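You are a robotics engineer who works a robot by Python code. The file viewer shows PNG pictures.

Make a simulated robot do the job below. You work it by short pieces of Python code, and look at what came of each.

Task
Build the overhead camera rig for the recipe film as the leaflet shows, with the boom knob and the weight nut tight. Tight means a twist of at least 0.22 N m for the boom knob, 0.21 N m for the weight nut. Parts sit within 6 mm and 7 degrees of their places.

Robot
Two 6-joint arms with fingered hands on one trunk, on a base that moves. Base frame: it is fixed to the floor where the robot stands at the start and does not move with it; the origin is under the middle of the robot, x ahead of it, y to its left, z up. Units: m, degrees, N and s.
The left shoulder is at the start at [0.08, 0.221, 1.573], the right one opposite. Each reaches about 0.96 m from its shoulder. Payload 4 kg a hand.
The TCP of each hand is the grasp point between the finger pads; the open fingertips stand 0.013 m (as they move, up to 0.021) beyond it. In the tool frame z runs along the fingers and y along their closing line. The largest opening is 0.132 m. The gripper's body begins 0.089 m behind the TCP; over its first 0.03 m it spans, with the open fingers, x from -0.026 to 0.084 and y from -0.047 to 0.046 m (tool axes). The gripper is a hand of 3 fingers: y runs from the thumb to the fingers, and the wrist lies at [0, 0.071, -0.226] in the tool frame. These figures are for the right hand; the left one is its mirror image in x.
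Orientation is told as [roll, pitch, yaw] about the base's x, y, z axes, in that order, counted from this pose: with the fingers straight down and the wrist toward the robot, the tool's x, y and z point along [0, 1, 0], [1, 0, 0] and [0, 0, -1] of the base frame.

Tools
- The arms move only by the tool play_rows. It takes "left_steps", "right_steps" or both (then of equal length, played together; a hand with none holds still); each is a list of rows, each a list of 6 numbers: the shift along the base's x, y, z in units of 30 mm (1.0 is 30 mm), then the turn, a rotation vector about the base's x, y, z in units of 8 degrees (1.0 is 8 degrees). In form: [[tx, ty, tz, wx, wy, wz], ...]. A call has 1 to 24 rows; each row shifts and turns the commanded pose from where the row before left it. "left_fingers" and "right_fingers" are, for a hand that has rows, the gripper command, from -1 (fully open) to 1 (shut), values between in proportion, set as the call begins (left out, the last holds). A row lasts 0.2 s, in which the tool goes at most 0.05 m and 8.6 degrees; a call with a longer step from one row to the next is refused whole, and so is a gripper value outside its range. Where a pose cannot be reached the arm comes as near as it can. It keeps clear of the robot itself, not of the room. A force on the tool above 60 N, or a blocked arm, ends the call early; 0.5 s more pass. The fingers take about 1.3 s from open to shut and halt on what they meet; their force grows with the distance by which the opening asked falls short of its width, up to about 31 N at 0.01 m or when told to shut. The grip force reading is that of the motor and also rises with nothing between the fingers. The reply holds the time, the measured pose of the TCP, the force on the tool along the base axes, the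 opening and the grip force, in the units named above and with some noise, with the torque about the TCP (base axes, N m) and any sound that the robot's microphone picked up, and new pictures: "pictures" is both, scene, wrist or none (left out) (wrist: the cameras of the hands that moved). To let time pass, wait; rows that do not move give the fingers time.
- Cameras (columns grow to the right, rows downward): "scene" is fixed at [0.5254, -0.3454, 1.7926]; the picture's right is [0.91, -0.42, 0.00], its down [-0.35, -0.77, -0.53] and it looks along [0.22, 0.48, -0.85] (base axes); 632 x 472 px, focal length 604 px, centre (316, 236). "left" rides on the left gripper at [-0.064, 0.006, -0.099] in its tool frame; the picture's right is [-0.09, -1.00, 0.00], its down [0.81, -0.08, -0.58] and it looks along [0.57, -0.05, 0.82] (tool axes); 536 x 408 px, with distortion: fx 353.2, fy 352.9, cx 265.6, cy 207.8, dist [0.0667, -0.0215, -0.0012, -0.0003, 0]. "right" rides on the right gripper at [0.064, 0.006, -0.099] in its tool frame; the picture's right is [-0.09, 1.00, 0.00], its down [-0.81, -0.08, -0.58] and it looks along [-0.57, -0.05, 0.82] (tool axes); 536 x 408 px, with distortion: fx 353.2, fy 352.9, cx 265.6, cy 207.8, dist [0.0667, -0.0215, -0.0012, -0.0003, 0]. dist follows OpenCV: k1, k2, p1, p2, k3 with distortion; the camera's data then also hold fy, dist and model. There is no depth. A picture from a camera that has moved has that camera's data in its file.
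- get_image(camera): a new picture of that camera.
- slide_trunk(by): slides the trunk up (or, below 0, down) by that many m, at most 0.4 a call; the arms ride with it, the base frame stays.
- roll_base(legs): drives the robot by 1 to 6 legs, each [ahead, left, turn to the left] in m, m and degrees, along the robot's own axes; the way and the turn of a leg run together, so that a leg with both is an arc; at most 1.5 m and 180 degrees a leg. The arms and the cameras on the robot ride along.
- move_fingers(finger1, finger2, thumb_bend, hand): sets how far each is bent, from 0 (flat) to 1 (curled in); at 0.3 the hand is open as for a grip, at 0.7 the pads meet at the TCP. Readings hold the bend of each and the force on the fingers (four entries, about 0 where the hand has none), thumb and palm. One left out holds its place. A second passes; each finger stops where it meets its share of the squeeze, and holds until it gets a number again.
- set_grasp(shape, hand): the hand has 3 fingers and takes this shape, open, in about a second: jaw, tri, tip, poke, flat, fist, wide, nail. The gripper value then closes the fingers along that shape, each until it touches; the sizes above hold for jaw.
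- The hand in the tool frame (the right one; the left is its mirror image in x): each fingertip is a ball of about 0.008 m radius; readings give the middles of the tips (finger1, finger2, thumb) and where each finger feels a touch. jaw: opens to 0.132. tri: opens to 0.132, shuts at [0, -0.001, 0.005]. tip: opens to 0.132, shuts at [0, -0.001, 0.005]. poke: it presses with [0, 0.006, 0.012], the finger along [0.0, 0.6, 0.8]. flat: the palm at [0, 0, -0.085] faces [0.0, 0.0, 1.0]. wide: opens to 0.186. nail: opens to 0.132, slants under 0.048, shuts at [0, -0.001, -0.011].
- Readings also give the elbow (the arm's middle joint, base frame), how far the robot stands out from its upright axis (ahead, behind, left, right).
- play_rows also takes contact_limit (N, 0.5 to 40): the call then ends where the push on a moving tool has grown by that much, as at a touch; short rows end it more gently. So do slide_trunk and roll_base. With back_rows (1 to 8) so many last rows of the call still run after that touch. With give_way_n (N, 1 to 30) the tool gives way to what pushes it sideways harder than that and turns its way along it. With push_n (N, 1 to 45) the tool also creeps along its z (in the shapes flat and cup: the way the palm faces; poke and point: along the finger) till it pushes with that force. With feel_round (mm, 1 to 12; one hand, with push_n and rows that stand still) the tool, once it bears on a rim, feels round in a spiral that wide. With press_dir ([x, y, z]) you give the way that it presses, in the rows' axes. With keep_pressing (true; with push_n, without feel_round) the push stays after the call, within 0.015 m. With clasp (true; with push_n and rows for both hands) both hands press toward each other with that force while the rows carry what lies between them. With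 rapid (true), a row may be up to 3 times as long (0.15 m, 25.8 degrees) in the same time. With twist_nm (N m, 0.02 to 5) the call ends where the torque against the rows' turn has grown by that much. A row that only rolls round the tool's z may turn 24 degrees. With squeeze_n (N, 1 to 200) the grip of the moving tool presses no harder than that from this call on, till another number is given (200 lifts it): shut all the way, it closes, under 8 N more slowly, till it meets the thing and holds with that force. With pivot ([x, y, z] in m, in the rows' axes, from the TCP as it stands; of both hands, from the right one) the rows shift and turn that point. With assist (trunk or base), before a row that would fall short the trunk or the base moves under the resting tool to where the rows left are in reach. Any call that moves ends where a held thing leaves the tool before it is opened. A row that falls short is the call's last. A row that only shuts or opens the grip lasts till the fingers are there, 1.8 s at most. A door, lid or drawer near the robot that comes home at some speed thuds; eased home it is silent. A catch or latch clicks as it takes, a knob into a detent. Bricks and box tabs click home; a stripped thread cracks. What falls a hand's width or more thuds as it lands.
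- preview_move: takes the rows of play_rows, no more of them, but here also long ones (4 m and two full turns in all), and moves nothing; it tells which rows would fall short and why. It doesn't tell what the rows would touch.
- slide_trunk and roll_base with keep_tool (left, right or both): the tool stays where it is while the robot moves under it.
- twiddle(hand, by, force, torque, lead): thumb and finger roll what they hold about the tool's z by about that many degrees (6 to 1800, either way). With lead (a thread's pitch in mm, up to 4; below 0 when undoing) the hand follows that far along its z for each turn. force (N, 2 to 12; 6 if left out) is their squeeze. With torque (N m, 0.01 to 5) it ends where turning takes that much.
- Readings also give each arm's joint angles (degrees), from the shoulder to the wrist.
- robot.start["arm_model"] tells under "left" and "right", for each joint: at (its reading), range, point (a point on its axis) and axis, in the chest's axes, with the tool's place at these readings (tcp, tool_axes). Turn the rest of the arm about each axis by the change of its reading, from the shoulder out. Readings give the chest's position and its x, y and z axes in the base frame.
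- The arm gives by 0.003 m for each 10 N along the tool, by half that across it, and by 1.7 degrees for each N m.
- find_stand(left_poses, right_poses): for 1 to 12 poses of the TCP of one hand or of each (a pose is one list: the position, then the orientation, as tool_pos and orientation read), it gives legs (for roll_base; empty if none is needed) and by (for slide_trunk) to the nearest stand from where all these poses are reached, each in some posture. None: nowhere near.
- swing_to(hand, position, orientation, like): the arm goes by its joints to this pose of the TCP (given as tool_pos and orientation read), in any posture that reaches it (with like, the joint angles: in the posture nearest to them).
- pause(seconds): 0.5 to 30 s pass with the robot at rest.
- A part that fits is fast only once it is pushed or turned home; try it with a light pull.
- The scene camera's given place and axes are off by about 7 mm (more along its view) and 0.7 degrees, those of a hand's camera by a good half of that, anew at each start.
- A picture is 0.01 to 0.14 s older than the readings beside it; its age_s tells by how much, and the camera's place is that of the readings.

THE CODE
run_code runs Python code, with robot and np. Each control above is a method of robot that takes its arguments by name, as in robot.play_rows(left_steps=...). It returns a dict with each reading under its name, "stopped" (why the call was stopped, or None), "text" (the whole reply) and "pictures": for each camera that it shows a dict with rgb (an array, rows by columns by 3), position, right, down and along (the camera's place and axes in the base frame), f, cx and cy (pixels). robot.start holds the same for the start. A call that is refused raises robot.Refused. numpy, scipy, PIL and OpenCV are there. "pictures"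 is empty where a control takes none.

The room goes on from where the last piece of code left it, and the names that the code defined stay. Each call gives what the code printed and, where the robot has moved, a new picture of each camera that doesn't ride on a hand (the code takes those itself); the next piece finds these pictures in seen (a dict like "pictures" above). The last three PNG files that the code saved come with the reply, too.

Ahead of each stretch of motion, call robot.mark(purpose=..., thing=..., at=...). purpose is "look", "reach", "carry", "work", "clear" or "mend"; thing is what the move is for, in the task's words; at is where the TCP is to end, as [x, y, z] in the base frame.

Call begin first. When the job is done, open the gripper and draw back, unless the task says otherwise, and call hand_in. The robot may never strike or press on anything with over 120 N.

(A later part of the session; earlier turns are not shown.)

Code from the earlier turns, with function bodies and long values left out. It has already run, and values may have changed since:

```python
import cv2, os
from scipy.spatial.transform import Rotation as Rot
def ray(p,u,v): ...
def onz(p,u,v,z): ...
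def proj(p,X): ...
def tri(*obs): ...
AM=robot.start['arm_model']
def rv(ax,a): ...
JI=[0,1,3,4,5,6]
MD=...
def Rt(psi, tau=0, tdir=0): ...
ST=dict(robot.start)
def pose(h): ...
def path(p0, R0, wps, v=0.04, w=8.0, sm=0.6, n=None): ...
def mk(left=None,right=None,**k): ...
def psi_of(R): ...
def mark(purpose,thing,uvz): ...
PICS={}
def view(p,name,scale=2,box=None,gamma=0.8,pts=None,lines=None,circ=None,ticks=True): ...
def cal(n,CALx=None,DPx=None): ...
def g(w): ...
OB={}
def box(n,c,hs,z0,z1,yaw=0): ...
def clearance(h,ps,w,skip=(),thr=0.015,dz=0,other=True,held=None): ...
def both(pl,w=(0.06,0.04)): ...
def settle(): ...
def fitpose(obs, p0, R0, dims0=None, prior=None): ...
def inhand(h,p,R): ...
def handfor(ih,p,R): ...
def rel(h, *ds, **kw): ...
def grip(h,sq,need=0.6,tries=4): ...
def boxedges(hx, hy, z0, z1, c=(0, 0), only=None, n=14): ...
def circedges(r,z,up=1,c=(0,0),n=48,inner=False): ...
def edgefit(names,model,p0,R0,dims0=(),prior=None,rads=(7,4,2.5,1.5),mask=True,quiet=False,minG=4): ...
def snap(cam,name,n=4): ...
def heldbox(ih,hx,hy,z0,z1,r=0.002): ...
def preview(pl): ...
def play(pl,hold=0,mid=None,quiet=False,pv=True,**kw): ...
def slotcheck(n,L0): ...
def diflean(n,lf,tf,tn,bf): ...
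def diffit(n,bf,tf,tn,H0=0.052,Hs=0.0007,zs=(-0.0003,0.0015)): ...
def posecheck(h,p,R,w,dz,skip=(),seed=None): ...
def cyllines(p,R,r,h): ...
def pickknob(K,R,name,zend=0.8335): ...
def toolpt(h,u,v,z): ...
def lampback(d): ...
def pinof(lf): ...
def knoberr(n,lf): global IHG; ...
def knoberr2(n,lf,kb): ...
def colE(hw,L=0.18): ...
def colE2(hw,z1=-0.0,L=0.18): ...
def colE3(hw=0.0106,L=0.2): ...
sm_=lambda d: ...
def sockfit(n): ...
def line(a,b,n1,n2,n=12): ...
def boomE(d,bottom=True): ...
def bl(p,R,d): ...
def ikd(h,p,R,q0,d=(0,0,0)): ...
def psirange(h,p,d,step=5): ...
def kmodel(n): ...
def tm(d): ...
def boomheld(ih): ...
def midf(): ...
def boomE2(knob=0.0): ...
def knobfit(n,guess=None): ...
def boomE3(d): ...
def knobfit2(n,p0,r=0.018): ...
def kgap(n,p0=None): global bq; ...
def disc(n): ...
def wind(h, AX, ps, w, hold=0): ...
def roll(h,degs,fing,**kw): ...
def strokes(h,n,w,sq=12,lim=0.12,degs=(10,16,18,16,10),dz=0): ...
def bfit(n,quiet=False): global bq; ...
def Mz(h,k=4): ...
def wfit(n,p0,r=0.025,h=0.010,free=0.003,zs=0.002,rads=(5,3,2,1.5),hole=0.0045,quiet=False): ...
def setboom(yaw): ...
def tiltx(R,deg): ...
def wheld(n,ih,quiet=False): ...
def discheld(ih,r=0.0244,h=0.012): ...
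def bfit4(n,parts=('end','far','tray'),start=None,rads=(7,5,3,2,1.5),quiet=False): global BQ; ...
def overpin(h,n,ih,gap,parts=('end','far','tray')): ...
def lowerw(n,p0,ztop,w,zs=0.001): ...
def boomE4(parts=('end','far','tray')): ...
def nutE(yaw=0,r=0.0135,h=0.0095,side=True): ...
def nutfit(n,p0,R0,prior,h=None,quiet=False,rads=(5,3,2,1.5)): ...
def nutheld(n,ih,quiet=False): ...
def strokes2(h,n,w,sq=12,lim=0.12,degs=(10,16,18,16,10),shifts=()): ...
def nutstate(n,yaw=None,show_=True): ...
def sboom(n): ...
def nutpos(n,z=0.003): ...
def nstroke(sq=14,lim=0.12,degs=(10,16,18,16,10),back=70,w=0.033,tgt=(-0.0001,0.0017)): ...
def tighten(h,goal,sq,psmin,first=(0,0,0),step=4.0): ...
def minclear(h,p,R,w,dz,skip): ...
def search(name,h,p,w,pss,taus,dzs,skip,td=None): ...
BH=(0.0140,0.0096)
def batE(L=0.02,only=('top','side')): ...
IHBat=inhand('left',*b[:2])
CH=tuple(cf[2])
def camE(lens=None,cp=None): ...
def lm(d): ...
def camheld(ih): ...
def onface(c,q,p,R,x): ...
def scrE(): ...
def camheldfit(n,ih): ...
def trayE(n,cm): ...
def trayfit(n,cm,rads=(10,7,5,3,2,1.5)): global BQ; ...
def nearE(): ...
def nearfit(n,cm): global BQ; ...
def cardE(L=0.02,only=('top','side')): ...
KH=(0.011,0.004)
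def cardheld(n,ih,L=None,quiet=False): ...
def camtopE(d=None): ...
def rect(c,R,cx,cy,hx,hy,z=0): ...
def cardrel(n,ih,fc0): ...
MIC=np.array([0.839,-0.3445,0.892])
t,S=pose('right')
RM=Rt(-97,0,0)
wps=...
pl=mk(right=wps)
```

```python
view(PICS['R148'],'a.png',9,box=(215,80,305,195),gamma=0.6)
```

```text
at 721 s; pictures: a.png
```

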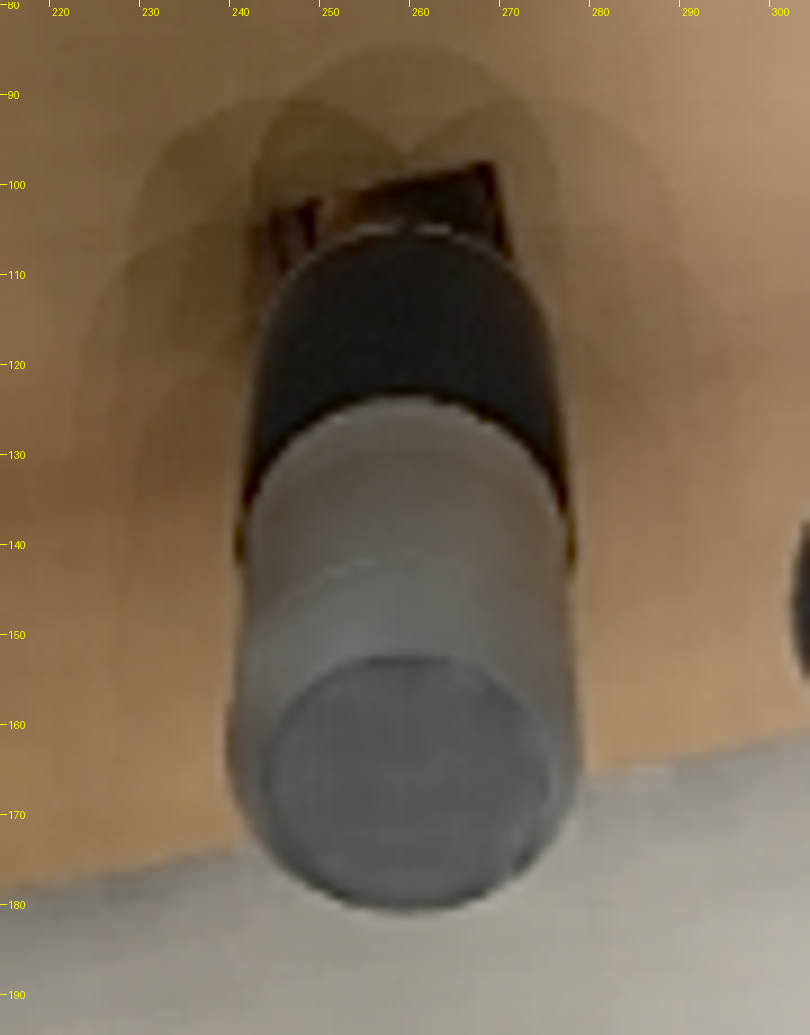

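```python
def sil(r,z0,z1,cp,p,R,n=10):
    c=R.T@(cp-p); d=np.hypot(c[0],c[1]); a0=np.arctan2(c[1],c[0]); da=np.arccos(min(r/d,1)); E=[]
    for s in (1,-1):
        a=a0+s*da; nn=np.array([np.cos(a),np.sin(a),0]); tw=np.array([np.cos(a0),np.sin(a0),0])
        E.append(line(nn*r+[0,0,z0],nn*r+[0,0,z1],tw,tw,n))
    return E
def arc(r,z,cp,p,R,n=14,half=75):
    c=R.T@(cp-p); a0=np.arctan2(c[1],c[0]); a=a0+np.radians(np.linspace(-half,half,n)); d=np.c_[np.cos(a),np.sin(a),0*a]
    return [(d*r+[0,0,z],np.c_[-np.sin(a),np.cos(a),0*a],np.tile([0,0,1.],(n,1)),d)]
def micE(d,cp,p,R):
    rt,rg,rb,h1,h2=d[:5]
    return circedges(rt,0,n=24)+sil(rg,-0.005,-h1+0.002,cp,p,R,6)+arc(rg,-h1,cp,p,R)+sil(rb,-h1-0.001,-h2+0.002,cp,p,R,8)+arc(rb,-h2,cp,p,R)
C1,C2=cal('R139'),cal('R148')
print(tri((C1,534,176),(C2,259.7,166.7)))
for z in (0.888,0.892,0.896): print(z,onz(C2,259.7,166.7,z), 31.5/353*np.dot(onz(C2,259.7,166.7,z)-C2['position'],C2['along'])/2)
print('hole', onz(C2,269.5,97.5,0.8365),onz(C2,243.5,102.7,0.8365))
print('hole', onz(C1,470,105.7,0.8365),onz(C1,440,108.5,0.8365),onz(C1,436.6,135,0.8365))
```

```text
(array([ 0.8377, -0.3453,  0.8906]), [0.4, 0.4])
0.888 [ 0.8358 -0.345   0.888 ] 0.005986685742834791
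0.892 [ 0.838  -0.3455  0.892 ] 0.005784801454225756
0.896 [ 0.8401 -0.3459  0.896 ] 0.005582917165616721
hole [ 0.8441 -0.3514  0.8365] [ 0.8443 -0.3386  0.8365]
hole [ 0.8461 -0.3509  0.8365] [ 0.8462 -0.3384  0.8365] [ 0.8343 -0.3389  0.8365]
at 721 s; pictures: none, as the robot has not moved
```

```python
p0=np.array([0.8378,-0.3454,0.8912]); R0=np.eye(3)
def micfit(n,p0,R0,d0,prior,rads=(5,3,2,1.5),**k):
    cp=cal(n)['position']
    return edgefit([n],lambda d:micE(d if len(d) else MD,cp,p0,R0),p0,R0,d0,prior=prior,rads=rads,mask=False,**k)
# first guesses of the ring heights from the near rim points
for nm,pxy,r_ in (('grey end',(259.7,123.3),0.0075),('black end',(259.7,104.6),0.008)):
    o,d=ray(C2,*pxy); dirn=(C2['position']-p0)[:2]; dirn/=np.linalg.norm(dirn); t=(r_-np.dot(o[:2]-p0[:2],dirn))/np.dot(d[:2],dirn); print(nm,o+t*d)
fm=micfit('R148',p0,R0,[0.0058,0.0075,0.008,0.021,0.043],lambda x,R:[(x[2]-0.8912)/0.0005,x[5]/0.001,x[3]/0.03,x[4]/0.015])
def miclines(C,p,R,d,L=0.0687):
    rt,rg,rb,h1,h2=d[:5]; th=np.linspace(0,2*np.pi,40); o=[]
    for r_,z in ((rt,0),(rg,-h1),(rb,-h2),(0.0053,-L)): o.append(proj(C,np.c_[r_*np.cos(th),r_*np.sin(th),0*th+z]@R.T+p))
    return o
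view(PICS['R148'],'a.png',9,box=(215,80,305,195),gamma=0.6,lines=miclines(C2,*fm))
view(PICS['R139'],'b.png',6,box=(420,90,536,200),gamma=0.6,lines=miclines(C1,*fm))
```

```text
grey end [ 0.8451 -0.347   0.8689]
black end [ 0.8456 -0.347   0.8482]
['R148'] pos [ 0.8374 -0.3452  0.8912] moved [-0.4  0.2  0. ] yaw -0.0 tilt [0.1 0. ] dims [0.0061 0.0075 0.0079 0.0231 0.044 ] n [79] rms 0.26 sd [0.3 0.1 0.5] [0.3 0.8 0.1]
at 721 s; pictures: a.png, b.png
```

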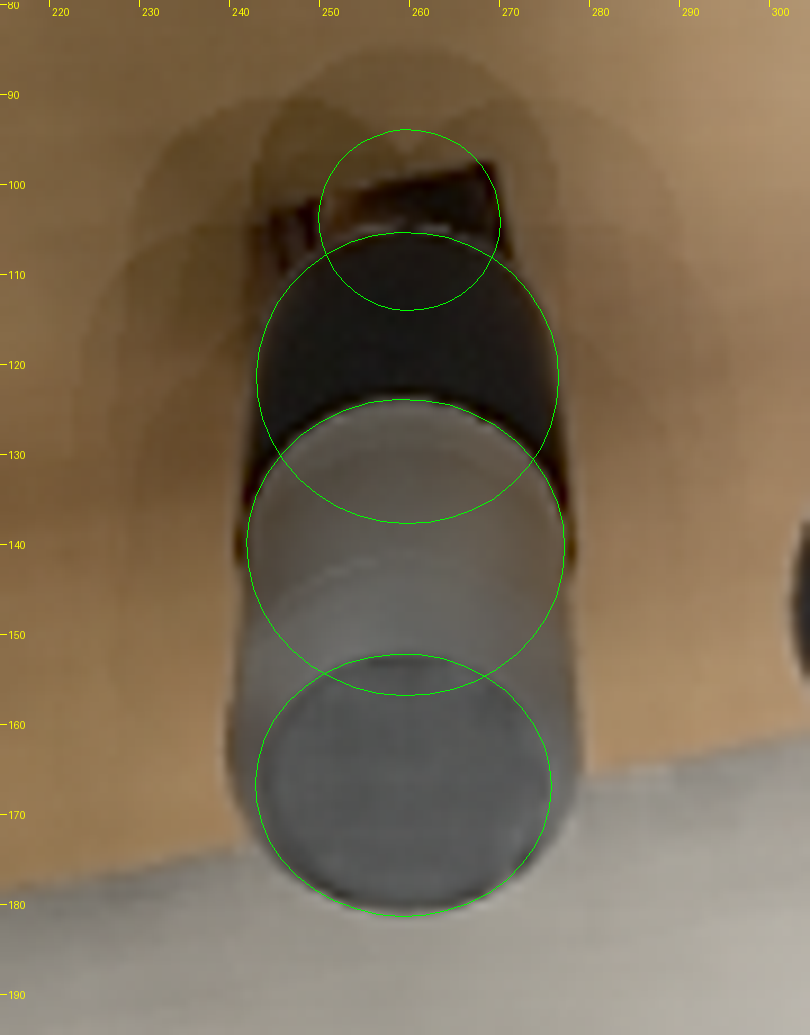

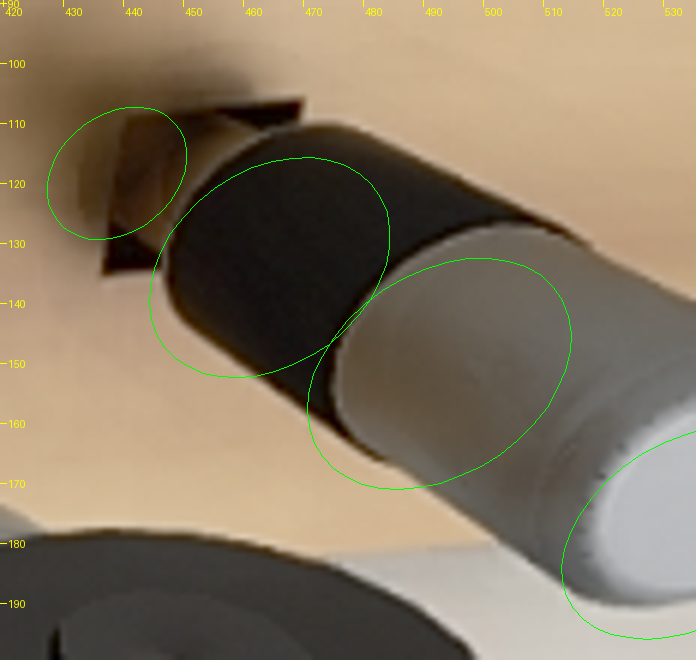

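```python
MD=fm[2].copy(); MICP=fm[:2]
t,S=PICS['R148']['tcp']; want=MICP[0]-0.00285*S[:,1]; want[2]=MICP[0][2]-0.009+0.0045
d=want-t; print(t,want,d)
mark('reach','microphone',want)
rel('right',(d[0]*0.6,d[1]*0.6,d[2]*0.4),(d[0]*0.4,d[1]*0.4,d[2]*0.35),(0,0,d[2]*0.2),(0,0,d[2]*0.05),right_fingers=g(0.026))
settle(); snap('right','R149')
fm2=micfit('R149',MICP[0],MICP[1],(),lambda x,R:[(x[2]-0.8912)/0.001,x[5]/0.001,x[3]/0.02,x[4]/0.02],rads=(7,5,3,2,1.5))
t,S=PICS['R149']['tcp']; print('mic top in tool',(S.T@(fm2[0]-t)*1000).round(1),ST['right_fingertips'])
view(PICS['R149'],'a.png',5,box=(160,80,360,250),gamma=0.6,lines=miclines(cal('R149'),fm2[0],fm2[1],MD))
```

```text
[ 0.8393 -0.3431  0.9105] [ 0.8377 -0.3423  0.8867] [-0.0015  0.0007 -0.0238]
t=721.7 right uvz [ 0.8377 -0.3422  0.8846] psi -96.7 z [-0.004  0.002 -1.   ] F [-0.   0.4  0.5] M [-0.01  0.01  0.  ] w 0.0246 gf 0.1 ff [0.1, 0.1, 0.0, 0.1, 0.0, 0.0] q [  2  17  59  41 -76  84]
  > right joints allow a turn about the tool's z of: [70.0, -270.0]
['R149'] pos [ 0.8391 -0.3449  0.8906] moved [ 1.7  0.3 -0.6] yaw 0.0 tilt [ 0.2 -0.2] dims [] n [79] rms 0.31 sd [0.3 0.1 0.5] [0.2 0.2 0.1]
mic top in tool [ 1.9  2.6 -6.3] [[0.0125, 0.0207, 0.005], [-0.0127, 0.0208, 0.006], [-0.0001, -0.0216, 0.0043]]
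at 722 s; pictures: scene, a.png
```

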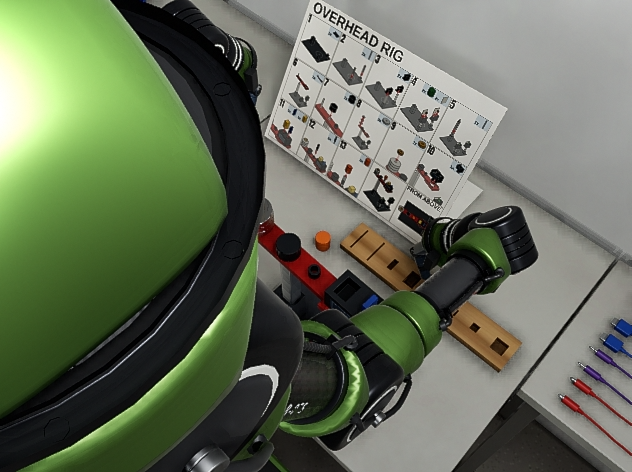

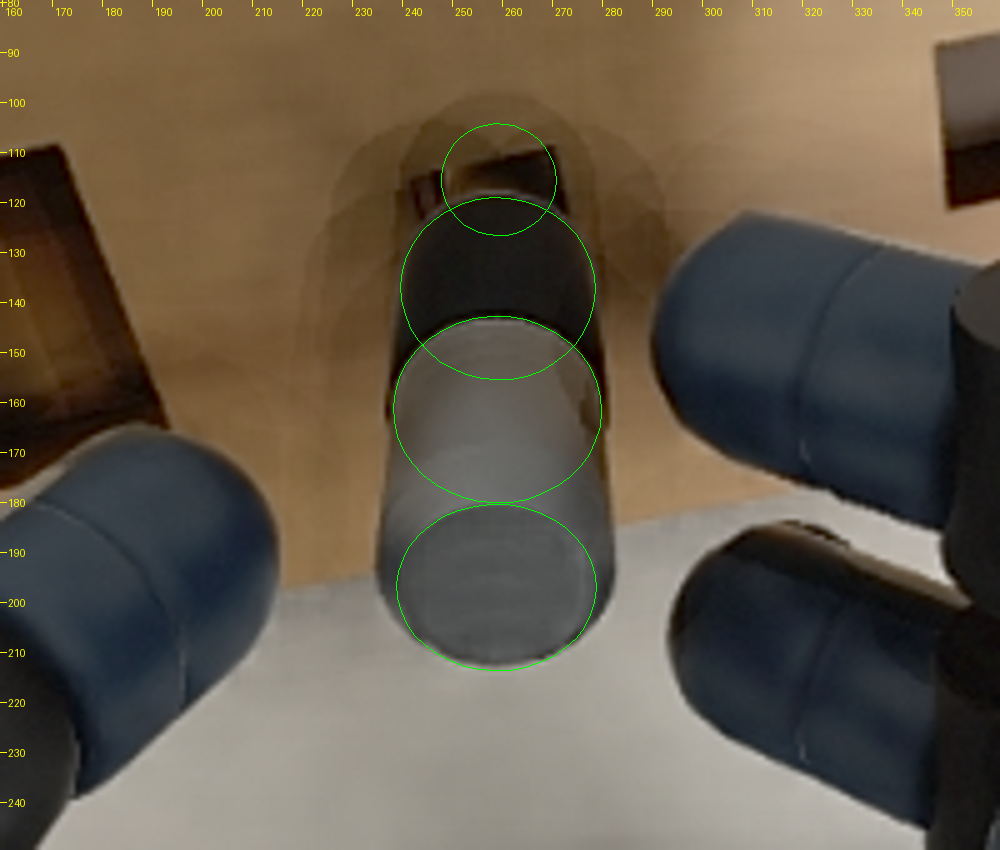

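```python
d=S@np.array([0.0017,0,0])+[0,0,0.001]
rel('right',tuple(d))
ok=grip('right',10)
snap('right','R150')
fm3=micfit('R150',fm2[0],fm2[1],(),lambda x,R:[(x[2]-0.8908)/0.001,x[5]/0.001,x[3]/0.05,x[4]/0.05],rads=(7,5,3,2,1.5))
t,S=PICS['R150']['tcp']; print('mic top in tool',(S.T@(fm3[0]-t)*1000).round(1))
view(PICS['R150'],'a.png',5,box=(160,80,360,250),gamma=0.6,lines=miclines(cal('R150'),fm3[0],fm3[1],MD))
```

```text
t=722.7 right uvz [ 0.839  -0.342   0.8863] psi -96.7 z [-0.004  0.001 -1.   ] F [0.8 1.  0.4] M [ 0.    0.   -0.03] w 0.0249 gf 0.0 ff [0.0, 0.0, 0.1, 0.1, 0.0, 0.0] q [  2  17  59  41 -76  84]
  > right joints allow a turn about the tool's z of: [70.0, -90.0]
t=724.1 right uvz [ 0.8391 -0.3422  0.8862] psi -96.7 z [-0.004  0.001 -1.   ] F [-0.2 -0.9  0.9] M [ 0.    0.   -0.02] w 0.0047 gf 9.9 ff [6.0, 4.3, 0.0, 0.1, 8.9, 0.1] q [  2  17  59  41 -76  84]
  > right joints allow a turn about the tool's z of: [70.0, -90.0]
  > right_touch: [[0.0072, 0.0067, 0.0046], [-0.0058, 0.0056, 0.0051], [-0.0001, -0.0039, 0.004]]
[[0.0119, 0.0098, 0.0052], [-0.0125, 0.0088, 0.0047], [-0.0001, -0.0108, 0.003]]
['R150'] pos [ 0.8374 -0.3456  0.8907] moved [-1.7 -0.7  0. ] yaw 0.0 tilt [-0.1 -1.5] dims [] n [62] rms 0.32 sd [0.3 0.1 0.5] [0.2 0.3 0.1]
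mic top in tool [-1.4  3.6 -4.5]
at 724 s; pictures: scene, a.png
```

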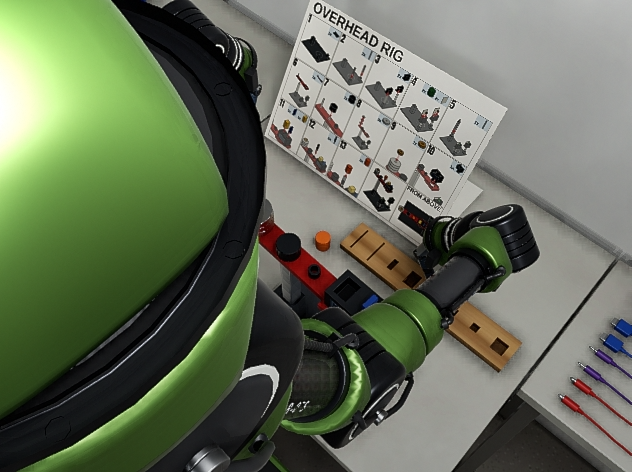

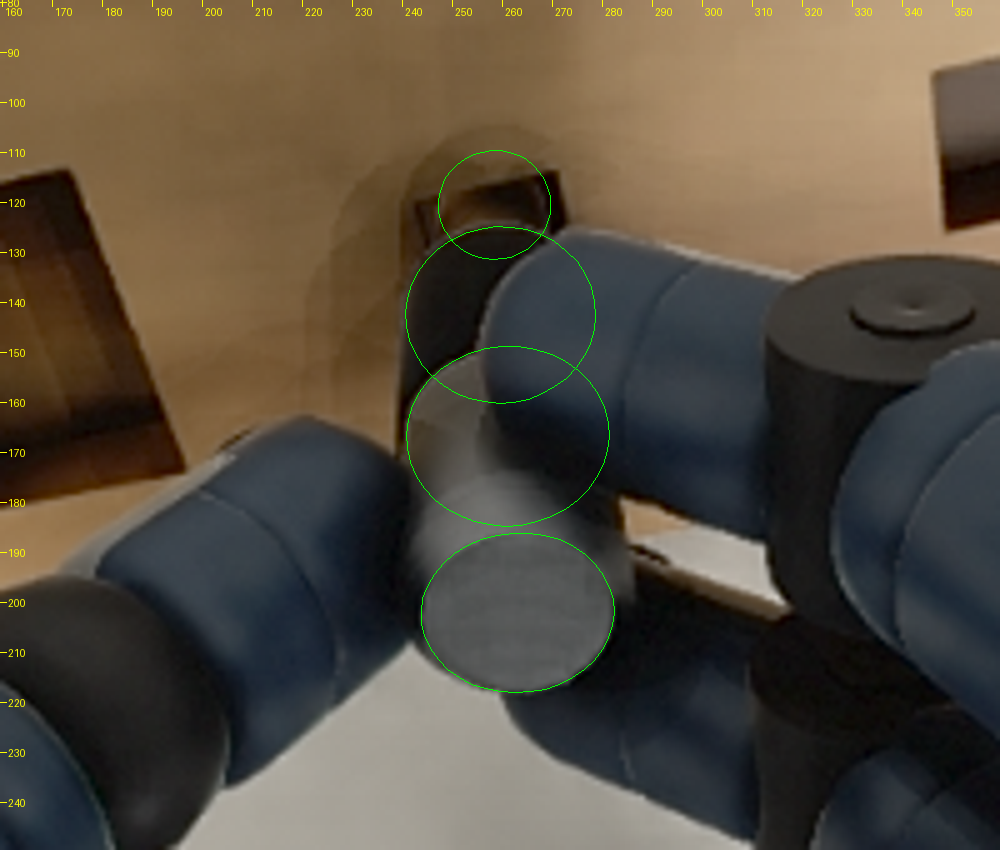

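```python
IHM=inhand('right',fm3[0],fm3[1]); HM=heldbox(IHM,0.006,0.006,-0.0687,0)
# refit the battery in the left hand
t,S=PICS['L127']['tcp']
fb=edgefit(['L127'],lambda d:boxedges(*BH,-d[0],0,n=10),t+S@IHBat[0],S@IHBat[1],[0.039],prior=lambda x,R:[x[3]/0.1,x[4]/0.1,(x[6]-0.039)/0.003,(x[2]-(t+S@IHBat[0])[2])/0.001],rads=(6,4,3,2,1.5),minG=5,mask=False)
IHB2=(S.T@(fb[0]-t),S.T@fb[1]); print(IHB2)
C=cal('L127'); view(PICS['L127'],'a.png',6,box=(200,100,350,250),gamma=0.7,lines=[proj(C,rect(fb[0],fb[1],0,0,*BH)),proj(C,rect(fb[0],fb[1],0,0,*BH,-fb[2][0]))])
CAMQ=(np.array([0.6455,-0.319,1.0825]),rv([0,0,1],np.radians(-1.1)))
SLB=CAMQ[0]+CAMQ[1]@[0,0.0171,0]
hp,hR=handfor(IHB2,SLB+[0,0,0.039+0.010],CAMQ[1]); print(hp,psi_of(hR),hR[:,2])
print(posecheck('left',hp,hR,0.03,0,skip=('bat',)))
print(posecheck('left',hp-[0,0,0.03],hR,0.03,0,skip=('bat',)))
```

```text
['L127'] pos [0.751  0.0219 1.0634] moved [ 0.3  0.2 -0.7] yaw 10.8 tilt [-1.   0.2] dims [0.0397] n [67] rms 0.23 sd [0.1 0.2 0.3] [0.4 0.3 0.4]
(array([-0.0001,  0.0002, -0.0016]), array([[ 0.0679, -0.9977, -0.0076],
       [-0.9975, -0.068 ,  0.0185],
       [-0.019 ,  0.0063, -0.9998]]))
[ 0.646  -0.302   1.1298] -177.20084204071958 [-0.0188  0.0067 -0.9998]
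Traceback (most recent call last):
  File "code267", line 10, in <module>
    print(posecheck('left',hp,hR,0.03,0,skip=('bat',)))
          ~~~~~~~~~^^^^^^^^^^^^^^^^^^^^^^^^^^^^^^^^^^^
  File "code97", line 7, in posecheck
    S=ikall(h,p,R,dz) if seed is None else [seed]; out=[]
      ~~~~~^^^^^^^^^^
  File "code20", line 8, in ikall
    q,e=ik(h,pc,Rr,[sg*d,10,80,fr,-70,wr],50)
        ~~^^^^^^^^^^^^^^^^^^^^^^^^^^^^^^^^^^^
  File "code6", line 20, in ik
    q=np.array(q0,float); m=MD[h]
                            ~~^^^
IndexError: only integers, slices (`:`), ellipsis (`...`), numpy.newaxis (`None`) and integer or boolean arrays are valid indices
at 724 s; pictures: a.png
```

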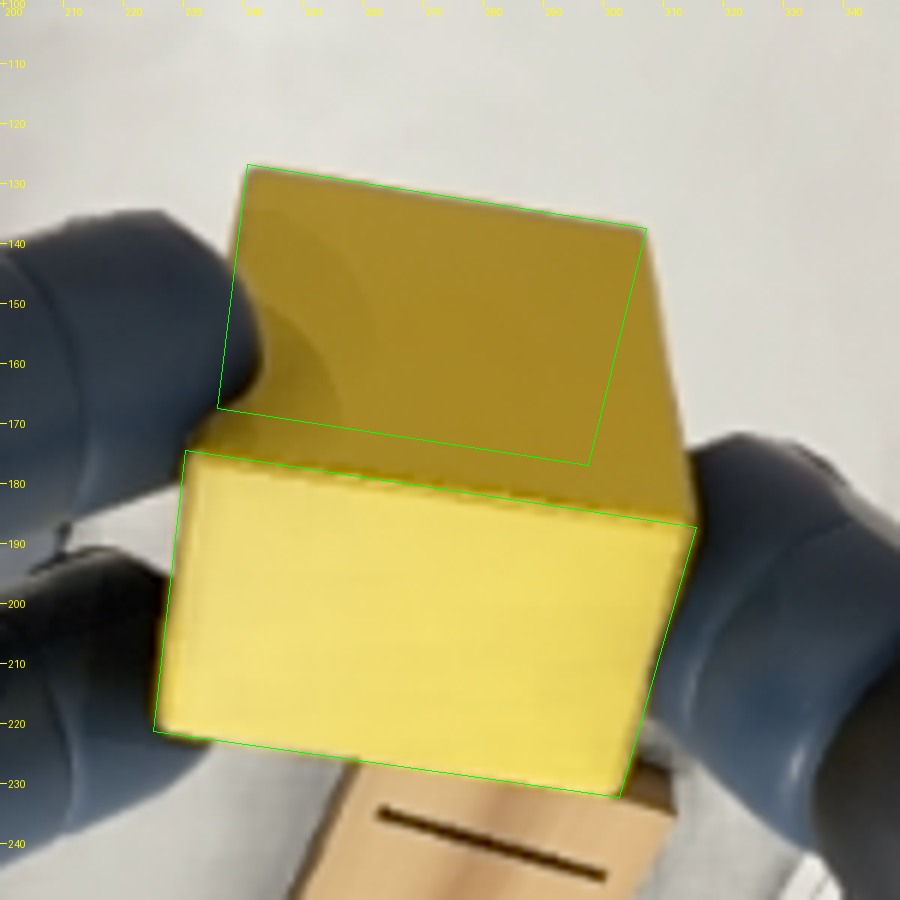

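```python
MICD=MD.copy()
import linecache
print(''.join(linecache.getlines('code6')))
```

```text
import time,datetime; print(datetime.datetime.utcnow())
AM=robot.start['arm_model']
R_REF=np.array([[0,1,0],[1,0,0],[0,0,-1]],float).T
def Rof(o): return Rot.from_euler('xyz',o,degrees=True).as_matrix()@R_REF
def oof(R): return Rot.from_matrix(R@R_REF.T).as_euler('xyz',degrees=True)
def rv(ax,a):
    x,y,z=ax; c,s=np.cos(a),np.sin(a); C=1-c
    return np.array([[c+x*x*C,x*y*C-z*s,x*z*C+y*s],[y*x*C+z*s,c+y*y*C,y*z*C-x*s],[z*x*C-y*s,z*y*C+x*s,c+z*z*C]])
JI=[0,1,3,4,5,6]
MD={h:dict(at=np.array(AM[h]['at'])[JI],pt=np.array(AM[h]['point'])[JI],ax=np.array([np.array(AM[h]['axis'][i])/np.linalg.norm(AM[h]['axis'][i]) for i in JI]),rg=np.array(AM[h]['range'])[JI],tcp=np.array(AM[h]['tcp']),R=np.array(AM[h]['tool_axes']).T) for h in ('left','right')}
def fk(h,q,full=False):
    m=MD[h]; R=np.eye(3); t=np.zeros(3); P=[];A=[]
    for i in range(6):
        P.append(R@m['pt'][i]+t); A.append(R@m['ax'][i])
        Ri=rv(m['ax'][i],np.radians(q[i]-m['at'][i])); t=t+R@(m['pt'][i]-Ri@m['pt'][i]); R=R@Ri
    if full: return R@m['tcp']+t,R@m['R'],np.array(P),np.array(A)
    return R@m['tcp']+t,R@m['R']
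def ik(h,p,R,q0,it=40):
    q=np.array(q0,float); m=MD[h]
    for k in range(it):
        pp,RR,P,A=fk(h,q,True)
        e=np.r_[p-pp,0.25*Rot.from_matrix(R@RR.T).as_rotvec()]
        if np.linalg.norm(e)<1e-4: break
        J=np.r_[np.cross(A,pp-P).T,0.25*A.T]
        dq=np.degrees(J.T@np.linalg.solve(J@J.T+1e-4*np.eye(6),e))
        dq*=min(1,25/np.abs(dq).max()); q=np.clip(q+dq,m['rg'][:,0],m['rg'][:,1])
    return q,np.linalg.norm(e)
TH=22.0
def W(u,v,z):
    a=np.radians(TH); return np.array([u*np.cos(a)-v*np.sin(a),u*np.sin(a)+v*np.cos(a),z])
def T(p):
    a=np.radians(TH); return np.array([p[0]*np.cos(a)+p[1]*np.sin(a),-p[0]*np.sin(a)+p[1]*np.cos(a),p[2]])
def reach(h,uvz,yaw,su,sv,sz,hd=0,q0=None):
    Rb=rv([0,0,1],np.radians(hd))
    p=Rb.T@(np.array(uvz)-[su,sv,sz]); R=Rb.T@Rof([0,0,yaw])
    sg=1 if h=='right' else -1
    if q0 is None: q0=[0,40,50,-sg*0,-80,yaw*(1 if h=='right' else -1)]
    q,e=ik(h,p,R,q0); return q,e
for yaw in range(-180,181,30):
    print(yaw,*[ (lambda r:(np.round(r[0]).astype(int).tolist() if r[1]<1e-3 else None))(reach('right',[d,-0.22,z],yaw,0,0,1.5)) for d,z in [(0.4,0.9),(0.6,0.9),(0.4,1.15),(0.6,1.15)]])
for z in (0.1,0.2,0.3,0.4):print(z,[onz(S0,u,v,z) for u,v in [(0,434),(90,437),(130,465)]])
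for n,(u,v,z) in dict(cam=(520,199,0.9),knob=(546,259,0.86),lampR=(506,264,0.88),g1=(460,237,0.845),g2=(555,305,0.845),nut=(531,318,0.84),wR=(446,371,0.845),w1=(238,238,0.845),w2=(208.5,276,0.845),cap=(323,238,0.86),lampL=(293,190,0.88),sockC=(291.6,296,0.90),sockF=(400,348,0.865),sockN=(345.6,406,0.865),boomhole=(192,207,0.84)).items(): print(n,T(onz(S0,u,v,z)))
at 724 s; pictures: none, as the robot has not moved
```

```python
import re
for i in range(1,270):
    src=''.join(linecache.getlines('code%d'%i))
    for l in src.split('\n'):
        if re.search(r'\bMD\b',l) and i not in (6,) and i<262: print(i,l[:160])
MD={h:dict(at=np.array(AM[h]['at'])[JI],pt=np.array(AM[h]['point'])[JI],ax=np.array([np.array(AM[h]['axis'][i])/np.linalg.norm(AM[h]['axis'][i]) for i in JI]),rg=np.array(AM[h]['range'])[JI],tcp=np.array(AM[h]['tcp']),R=np.array(AM[h]['tool_axes']).T) for h in ('left','right')}
def micfit(n,p0,R0,d0,prior,rads=(5,3,2,1.5),**k):
    cp=cal(n)['position']
    return edgefit([n],lambda d:micE(d if len(d) else MICD,cp,p0,R0),p0,R0,d0,prior=prior,rads=rads,mask=False,**k)
print(posecheck('left',hp,hR,0.03,0,skip=('bat',)))
print(posecheck('left',hp-[0,0,0.03],hR,0.03,0,skip=('bat',)))
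```

```text
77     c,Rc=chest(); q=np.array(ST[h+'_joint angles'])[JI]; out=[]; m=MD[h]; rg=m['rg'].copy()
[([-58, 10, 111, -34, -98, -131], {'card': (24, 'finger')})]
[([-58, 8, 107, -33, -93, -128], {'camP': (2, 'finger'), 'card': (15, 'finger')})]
at 724 s; pictures: none, as the robot has not moved
```

```python
BL=0.0397
HB=heldbox(IHB2,*BH,-BL,0)
tR,SR=pose('right'); tL,SL=pose('left')
hp,hR=handfor(IHB2,SLB+[0,0,BL+0.010],CAMQ[1])
wR=[(tR+[0,0,0.022],None,0.009),(np.array([0.835,-0.37,0.98]),None),(np.array([0.80,-0.47,1.07]),Rt(-105))]
wL=[(tL+[0,0,0.0],None),(np.array([0.745,-0.10,1.105]),Rt(-170),0.02),(np.array([0.715,-0.25,1.137]),hR,0.035),(np.array([0.665,-0.298,1.14]),hR,0.025),(hp,hR,0.012)]
pR=path(tR,SR,wR,v=0.04); pL=path(tL,SL,wL[1:],v=0.04); print(len(pR),len(pL))
n=max(len(pR),len(pL)); pR=pR+[pR[-1]]*(n-len(pR))
pl={'left':pL,'right':pR}
clearance('left',pL,0.03,thr=0.03,held=HB,skip=('bat',),other=False); clearance('right',pR,0.01,thr=0.03,held=HM,skip=('bat','mic'),other=False)
both(pl,(0.03,0.01)); print(preview(pl))
```

```text
10 17
left 17 rows; short: [] qmin [ -58   -6  110  -34  -98 -158] qmax [  -9   11  119  -15  -74 -131] | near: {'camP': (7, 16, 'held'), 'card': (22, 16, 'held')}
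right 17 rows; short: [] qmin [   2   11   59   40 -107   85] qmax [ 19  17  98  42 -77 100] | near: {'table': (1, 0, 'held'), 'rack': (-6, 1, 'held')}
arm-arm mm 65 at 16
True
at 724 s; pictures: scene
```

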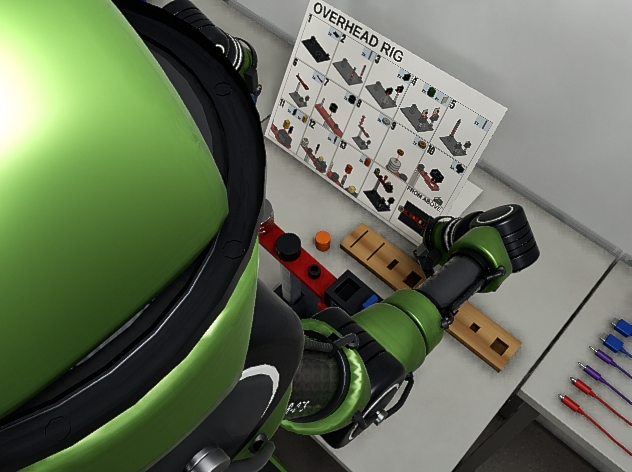

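```python
wR=[(tR+[0,0,0.03],None,0.010),(np.array([0.835,-0.37,0.98]),None),(np.array([0.80,-0.47,1.07]),Rt(-105))]
pR=path(tR,SR,wR,v=0.035); pR=pR+[pR[-1]]*(len(pL)-len(pR))
print([ (q-tR).round(4).tolist() for q,_ in pR[:4]])
pl={'left':pL,'right':pR}; both(pl,(0.03,0.01))
mark('carry','battery',hp)
r=play(pl,hold=1)
settle(); snap('left','L128'); snap('right','R151')
view(PICS['L128'],'a.png',2,gamma=0.6); view(PICS['R151'],'b.png',2,gamma=0.7)
```

```text
[[0.0, -0.0, 0.0037], [-0.0, -0.0, 0.0118], [-0.0, -0.0003, 0.0216], [-0.0006, -0.0038, 0.0366]]
arm-arm mm 65 at 16
t=728.8 left uvz [ 0.6448 -0.2995  1.1317] psi -177.2 z [-0.018  0.003 -1.   ] F [-0.1 -0.3  0.6] M [0.03 0.02 0.  ] w 0.0223 gf 6.8 ff [4.0, 2.3, 0.0, 0.0, 6.4, 0.1] q [ -58    9  112  -34  -98 -131]
t=728.8 right uvz [ 0.799  -0.4714  1.0704] psi -105.2 z [-0.002  0.003 -1.   ] F [-0.6 -0.1 -0.6] M [ 0.03 -0.   -0.02] w 0.0048 gf 9.4 ff [7.2, 4.7, 0.1, 0.0, 9.1, 0.0] q [  19   10   99   42 -107  100]
  > left joints allow a turn about the tool's z of: [40.0, -30.0]
  > right joints allow a turn about the tool's z of: [70.0, -10.0]
  > left_touch: [[-0.0107, 0.0137, 0.0048], [0.0079, 0.0142, 0.0047], [-0.0001, -0.014, 0.0033]]
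  > right_touch: [[0.0073, 0.0055, 0.0054], [-0.0062, 0.0046, 0.0048], [-0.0001, -0.0041, 0.0041]]
at 729 s; pictures: scene, a.png, b.png
```

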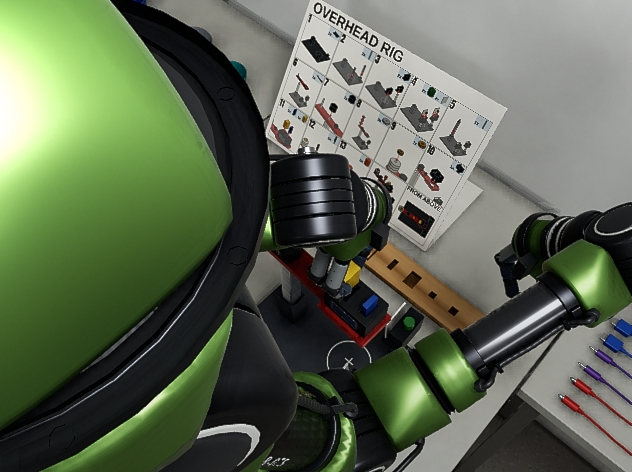

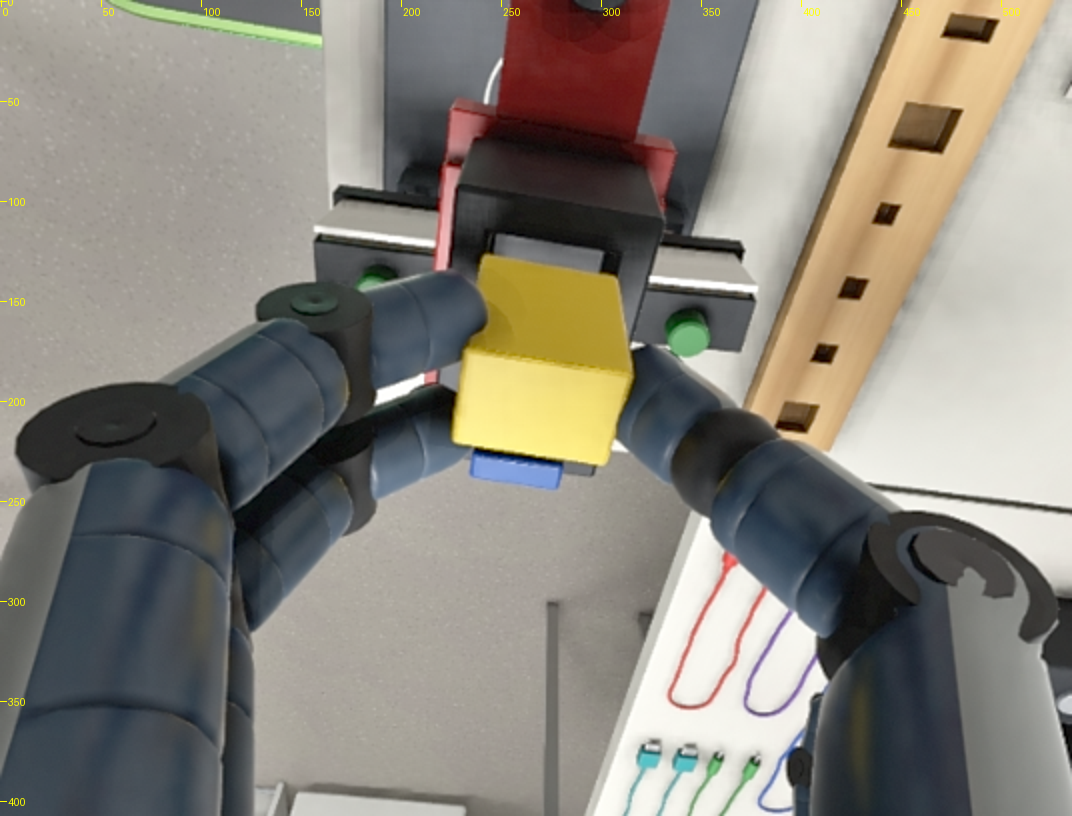

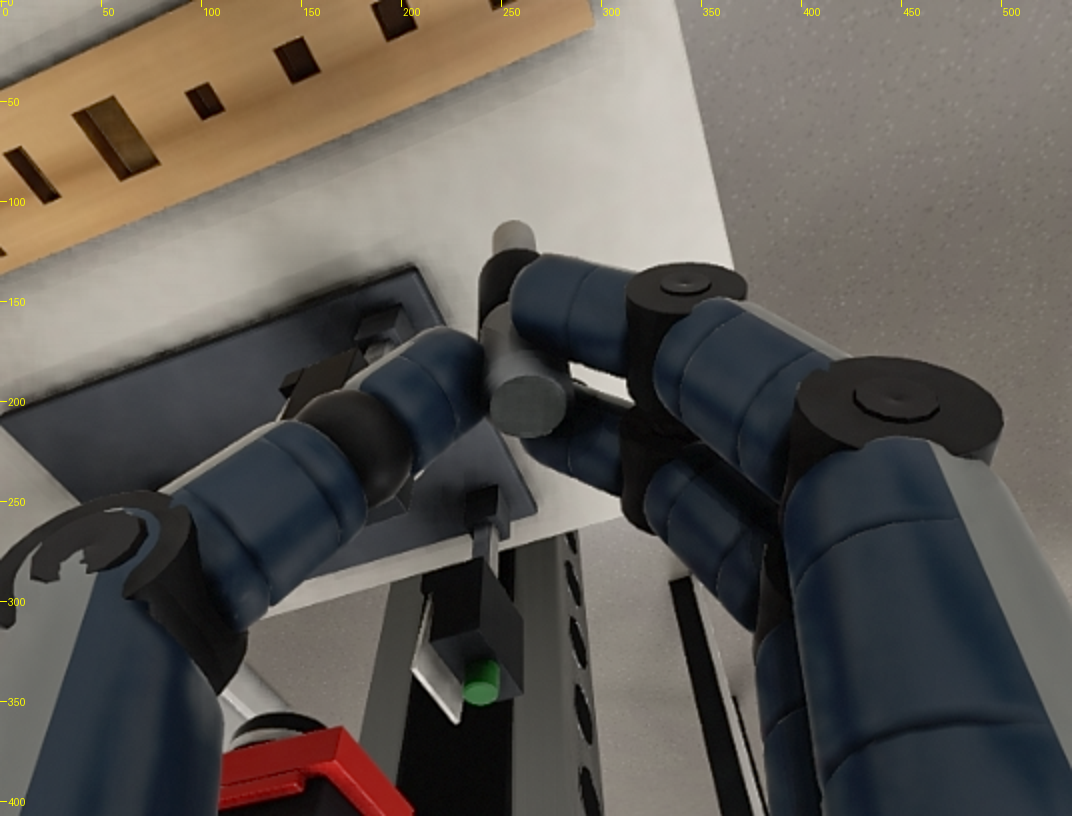

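```python
def batrel(n,ih,fc0,L=BL,zc=1.0825):
    t,S=PICS[n]['tcp']
    fb=edgefit([n],lambda d:boxedges(*BH,-L,0,n=10) if L>0.03 else batE(L),t+S@ih[0],S@ih[1],prior=lambda x,R:[x[3]/0.1,x[4]/0.1,(x[2]-(t+S@ih[0])[2])/0.0007],rads=(5,3,2,1.5),minG=5,mask=False)
    C=cal(n)
    # camera edges that the battery and the fingers don't hide
    poly=cv2.convexHull(np.r_[proj(C,rect(fb[0],fb[1],0,0,BH[0]+0.001,BH[1]+0.001)),proj(C,rect(fb[0],fb[1],0,0,BH[0]+0.001,BH[1]+0.001,-BL))].astype(np.float32))
    E=[]
    for e in boxedges(CH[0],CH[1],-0.025,0,only=('top','side'),n=24):
        q=proj(C,e[0]@fc0[1].T+fc0[0]); k=np.array([cv2.pointPolygonTest(poly,(float(a),float(b)),True)<-3 for a,b in q])
        if k.any(): E.append(tuple(x[k] for x in e))
    fc=edgefit([n],lambda d:E,fc0[0],fc0[1],prior=lambda x,R:[R[0,2]/0.01,R[1,2]/0.01,(x[2]-zc)/0.0015],rads=(7,5,3,2,1.5))
    Ls=[proj(C,rect(fc[0],fc[1],0,0,CH[0],CH[1])),proj(C,rect(fc[0],fc[1],0.0,0.0171,0.0155,0.0115)),proj(C,rect(fb[0],fb[1],0,0,*BH)),proj(C,rect(fb[0],fb[1],0,0,*BH,-BL)),proj(C,rect(fc[0],fc[1],0,-0.0226,*KH,0.019))]
    view(PICS[n],'a.png',5,box=(180,50,380,270),gamma=0.45,lines=Ls); view(PICS[n],'b.png',5,box=(180,50,380,270),gamma=0.45)
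    kb=fb[0]+fb[1]@[0,0,-BL]; print('battery bottom in camera frame',(fc[1].T@(kb-fc[0])*1000).round(1),'rot',np.degrees(Rot.from_matrix(fc[1].T@fb[1]).as_rotvec()).round(1))
    return fb,fc
import cv2
fb,fcl=batrel('L128',IHB2,CAMQ)
```

```text
['L128'] pos [ 0.6447 -0.2994  1.1334] moved [0.1 0.1 0.1] yaw -1.7 tilt [-0.3  0.1] dims [] n [67] rms 0.32 sd [0.1 0.2 0.3] [0.2 0.3 0.4]
['L128'] pos [ 0.645  -0.3187  1.0755] moved [-0.5  0.3 -7. ] yaw -1.3 tilt [-0.  -2.1] dims [] n [98] rms 0.44 sd [0.2 0.1 0.3] [0.2 0.4 0.3]
battery bottom in camera frame [-0.5 19.9 17.5] rot [-2.2 -0.4 -0.4]
at 729 s; pictures: a.png, b.png
```

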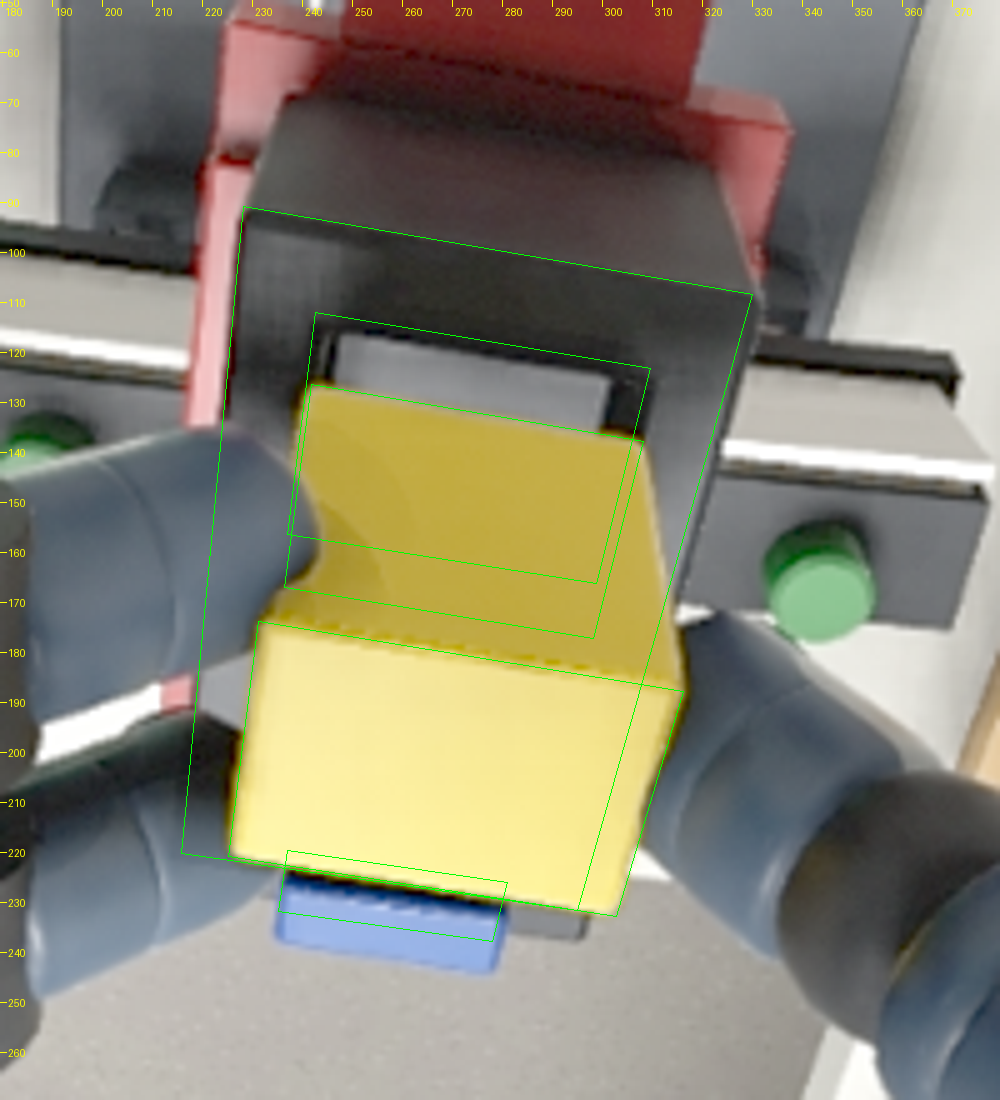

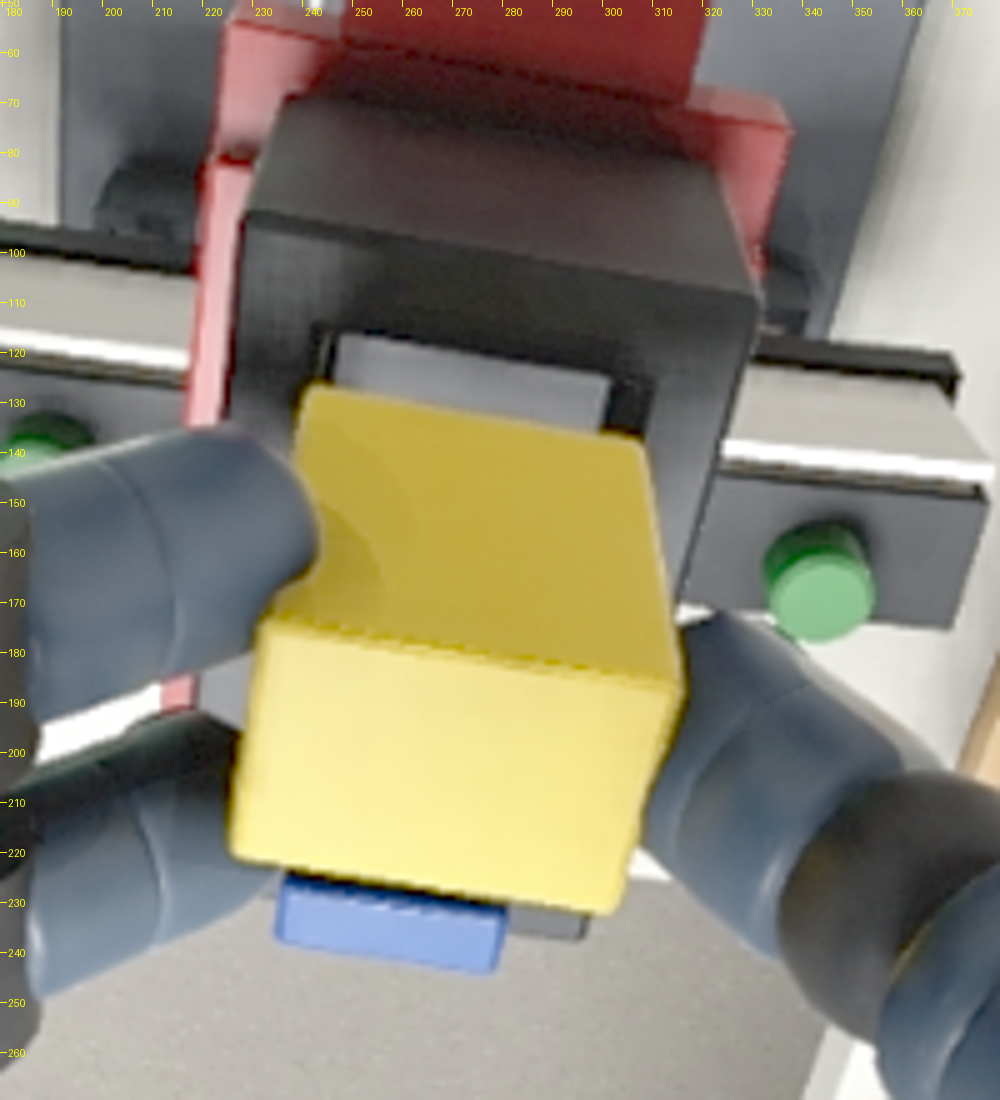

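```python
def camfromcorners(n,nl,nr,fr,extra=()):
    obs=[(n,[-CH[0],CH[1],0],np.array(nl)),(n,[CH[0],CH[1],0],np.array(nr)),(n,[CH[0],-CH[1],0],np.array(fr))]+[(n,a,np.array(b),1.0) for a,b in extra]
    return fitpose(obs,CAMQ[0],CAMQ[1],prior=lambda x,R:[R[0,2]/0.007,R[1,2]/0.007])
f0=camfromcorners('L128',(228,91.3),(332,108.3),(296.5,237.8))
def batrel(n,ih,fc0,L=BL,rads=(2.5,2,1.5)):
    t,S=PICS[n]['tcp']
    fb=edgefit([n],lambda d:boxedges(*BH,-L,0,n=10) if L>0.03 else batE(L),t+S@ih[0],S@ih[1],prior=lambda x,R:[x[3]/0.1,x[4]/0.1,(x[2]-(t+S@ih[0])[2])/0.0007],rads=(5,3,2,1.5),minG=5,mask=False)
    C=cal(n)
    poly=cv2.convexHull(np.r_[proj(C,rect(fb[0],fb[1],0,0,BH[0],BH[1])),proj(C,rect(fb[0],fb[1],0,0,BH[0],BH[1],-BL))].astype(np.float32))
    poly2=cv2.convexHull(np.r_[proj(C,rect(fc0[0],fc0[1],0,-0.0226,*KH,0.019)),proj(C,rect(fc0[0],fc0[1],0,-0.0226,*KH,0))].astype(np.float32))
    E=[]
    for e in boxedges(CH[0],CH[1],-0.025,0,only=('top','side'),n=30):
        q=proj(C,e[0]@fc0[1].T+fc0[0]); k=np.array([max(cv2.pointPolygonTest(poly,(float(a),float(b)),True),cv2.pointPolygonTest(poly2,(float(a),float(b)),True))<-3.5 for a,b in q])
        if k.any(): E.append(tuple(x[k] for x in e))
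    fc=edgefit([n],lambda d:E,fc0[0],fc0[1],prior=lambda x,R:[R[0,2]/0.007,R[1,2]/0.007],rads=rads)
    Ls=[proj(C,rect(fc[0],fc[1],0,0,CH[0],CH[1])),proj(C,rect(fc[0],fc[1],0.0,0.0171,0.0155,0.0115)),proj(C,rect(fb[0],fb[1],0,0,*BH)),proj(C,rect(fb[0],fb[1],0,0,*BH,-BL)),proj(C,rect(fc[0],fc[1],0,-0.0226,*KH,0.019))]
    view(PICS[n],'a.png',5,box=(180,50,380,270),gamma=0.45,lines=Ls)
    kb=fb[0]+fb[1]@[0,0,-BL]; print('battery bottom in camera frame',(fc[1].T@(kb-fc[0])*1000).round(1),'rot',np.degrees(Rot.from_matrix(fc[1].T@fb[1]).as_rotvec()).round(1))
    return fb,fc
fb,fcl=batrel('L128',IHB2,f0[:2])
C=cal('L128')
for pxy in ((243,114.2),(310.3,125.8),(247.3,115.8),(301.5,124.6)):
    o,d=ray(C,*pxy); ol=fcl[1].T@(o-fcl[0]); dl=fcl[1].T@d; print(pxy,[((ol+(z-ol[2])/dl[2]*dl)*1000).round(1).tolist() for z in (0,-0.02)])
```

```text
pos [ 0.6452 -0.3176  1.0806] rotvec deg [-0.2  0.  -1.1] dims [] sd mm [0.2 0.3 0.7] deg [0.3 0.4 0.2] res 0.6
['L128'] pos [ 0.6447 -0.2994  1.1334] moved [0.1 0.1 0.1] yaw -1.7 tilt [-0.3  0.1] dims [] n [67] rms 0.32 sd [0.1 0.2 0.3] [0.2 0.3 0.4]
['L128'] pos [ 0.6448 -0.3181  1.079 ] moved [-0.4 -0.5 -1.6] yaw -1.5 tilt [-0.1  0.1] dims [] n [109] rms 0.31 sd [0.1 0.1 0.5] [0.3 0.3 0.3]
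battery bottom in camera frame [-0.3 18.6 14.8] rot [-0.  -0.3 -0.2]
(243, 114.2) [[-15.0, 27.9, 0.0], [-15.6, 20.3, -20.0]]
(310.3, 125.8) [[15.8, 27.8, 0.0], [19.1, 20.2, -20.0]]
(247.3, 115.8) [[-13.0, 27.5, 0.0], [-13.4, 19.9, -20.0]]
(301.5, 124.6) [[11.7, 27.7, 0.0], [14.6, 20.1, -20.0]]
at 729 s; pictures: a.png
```

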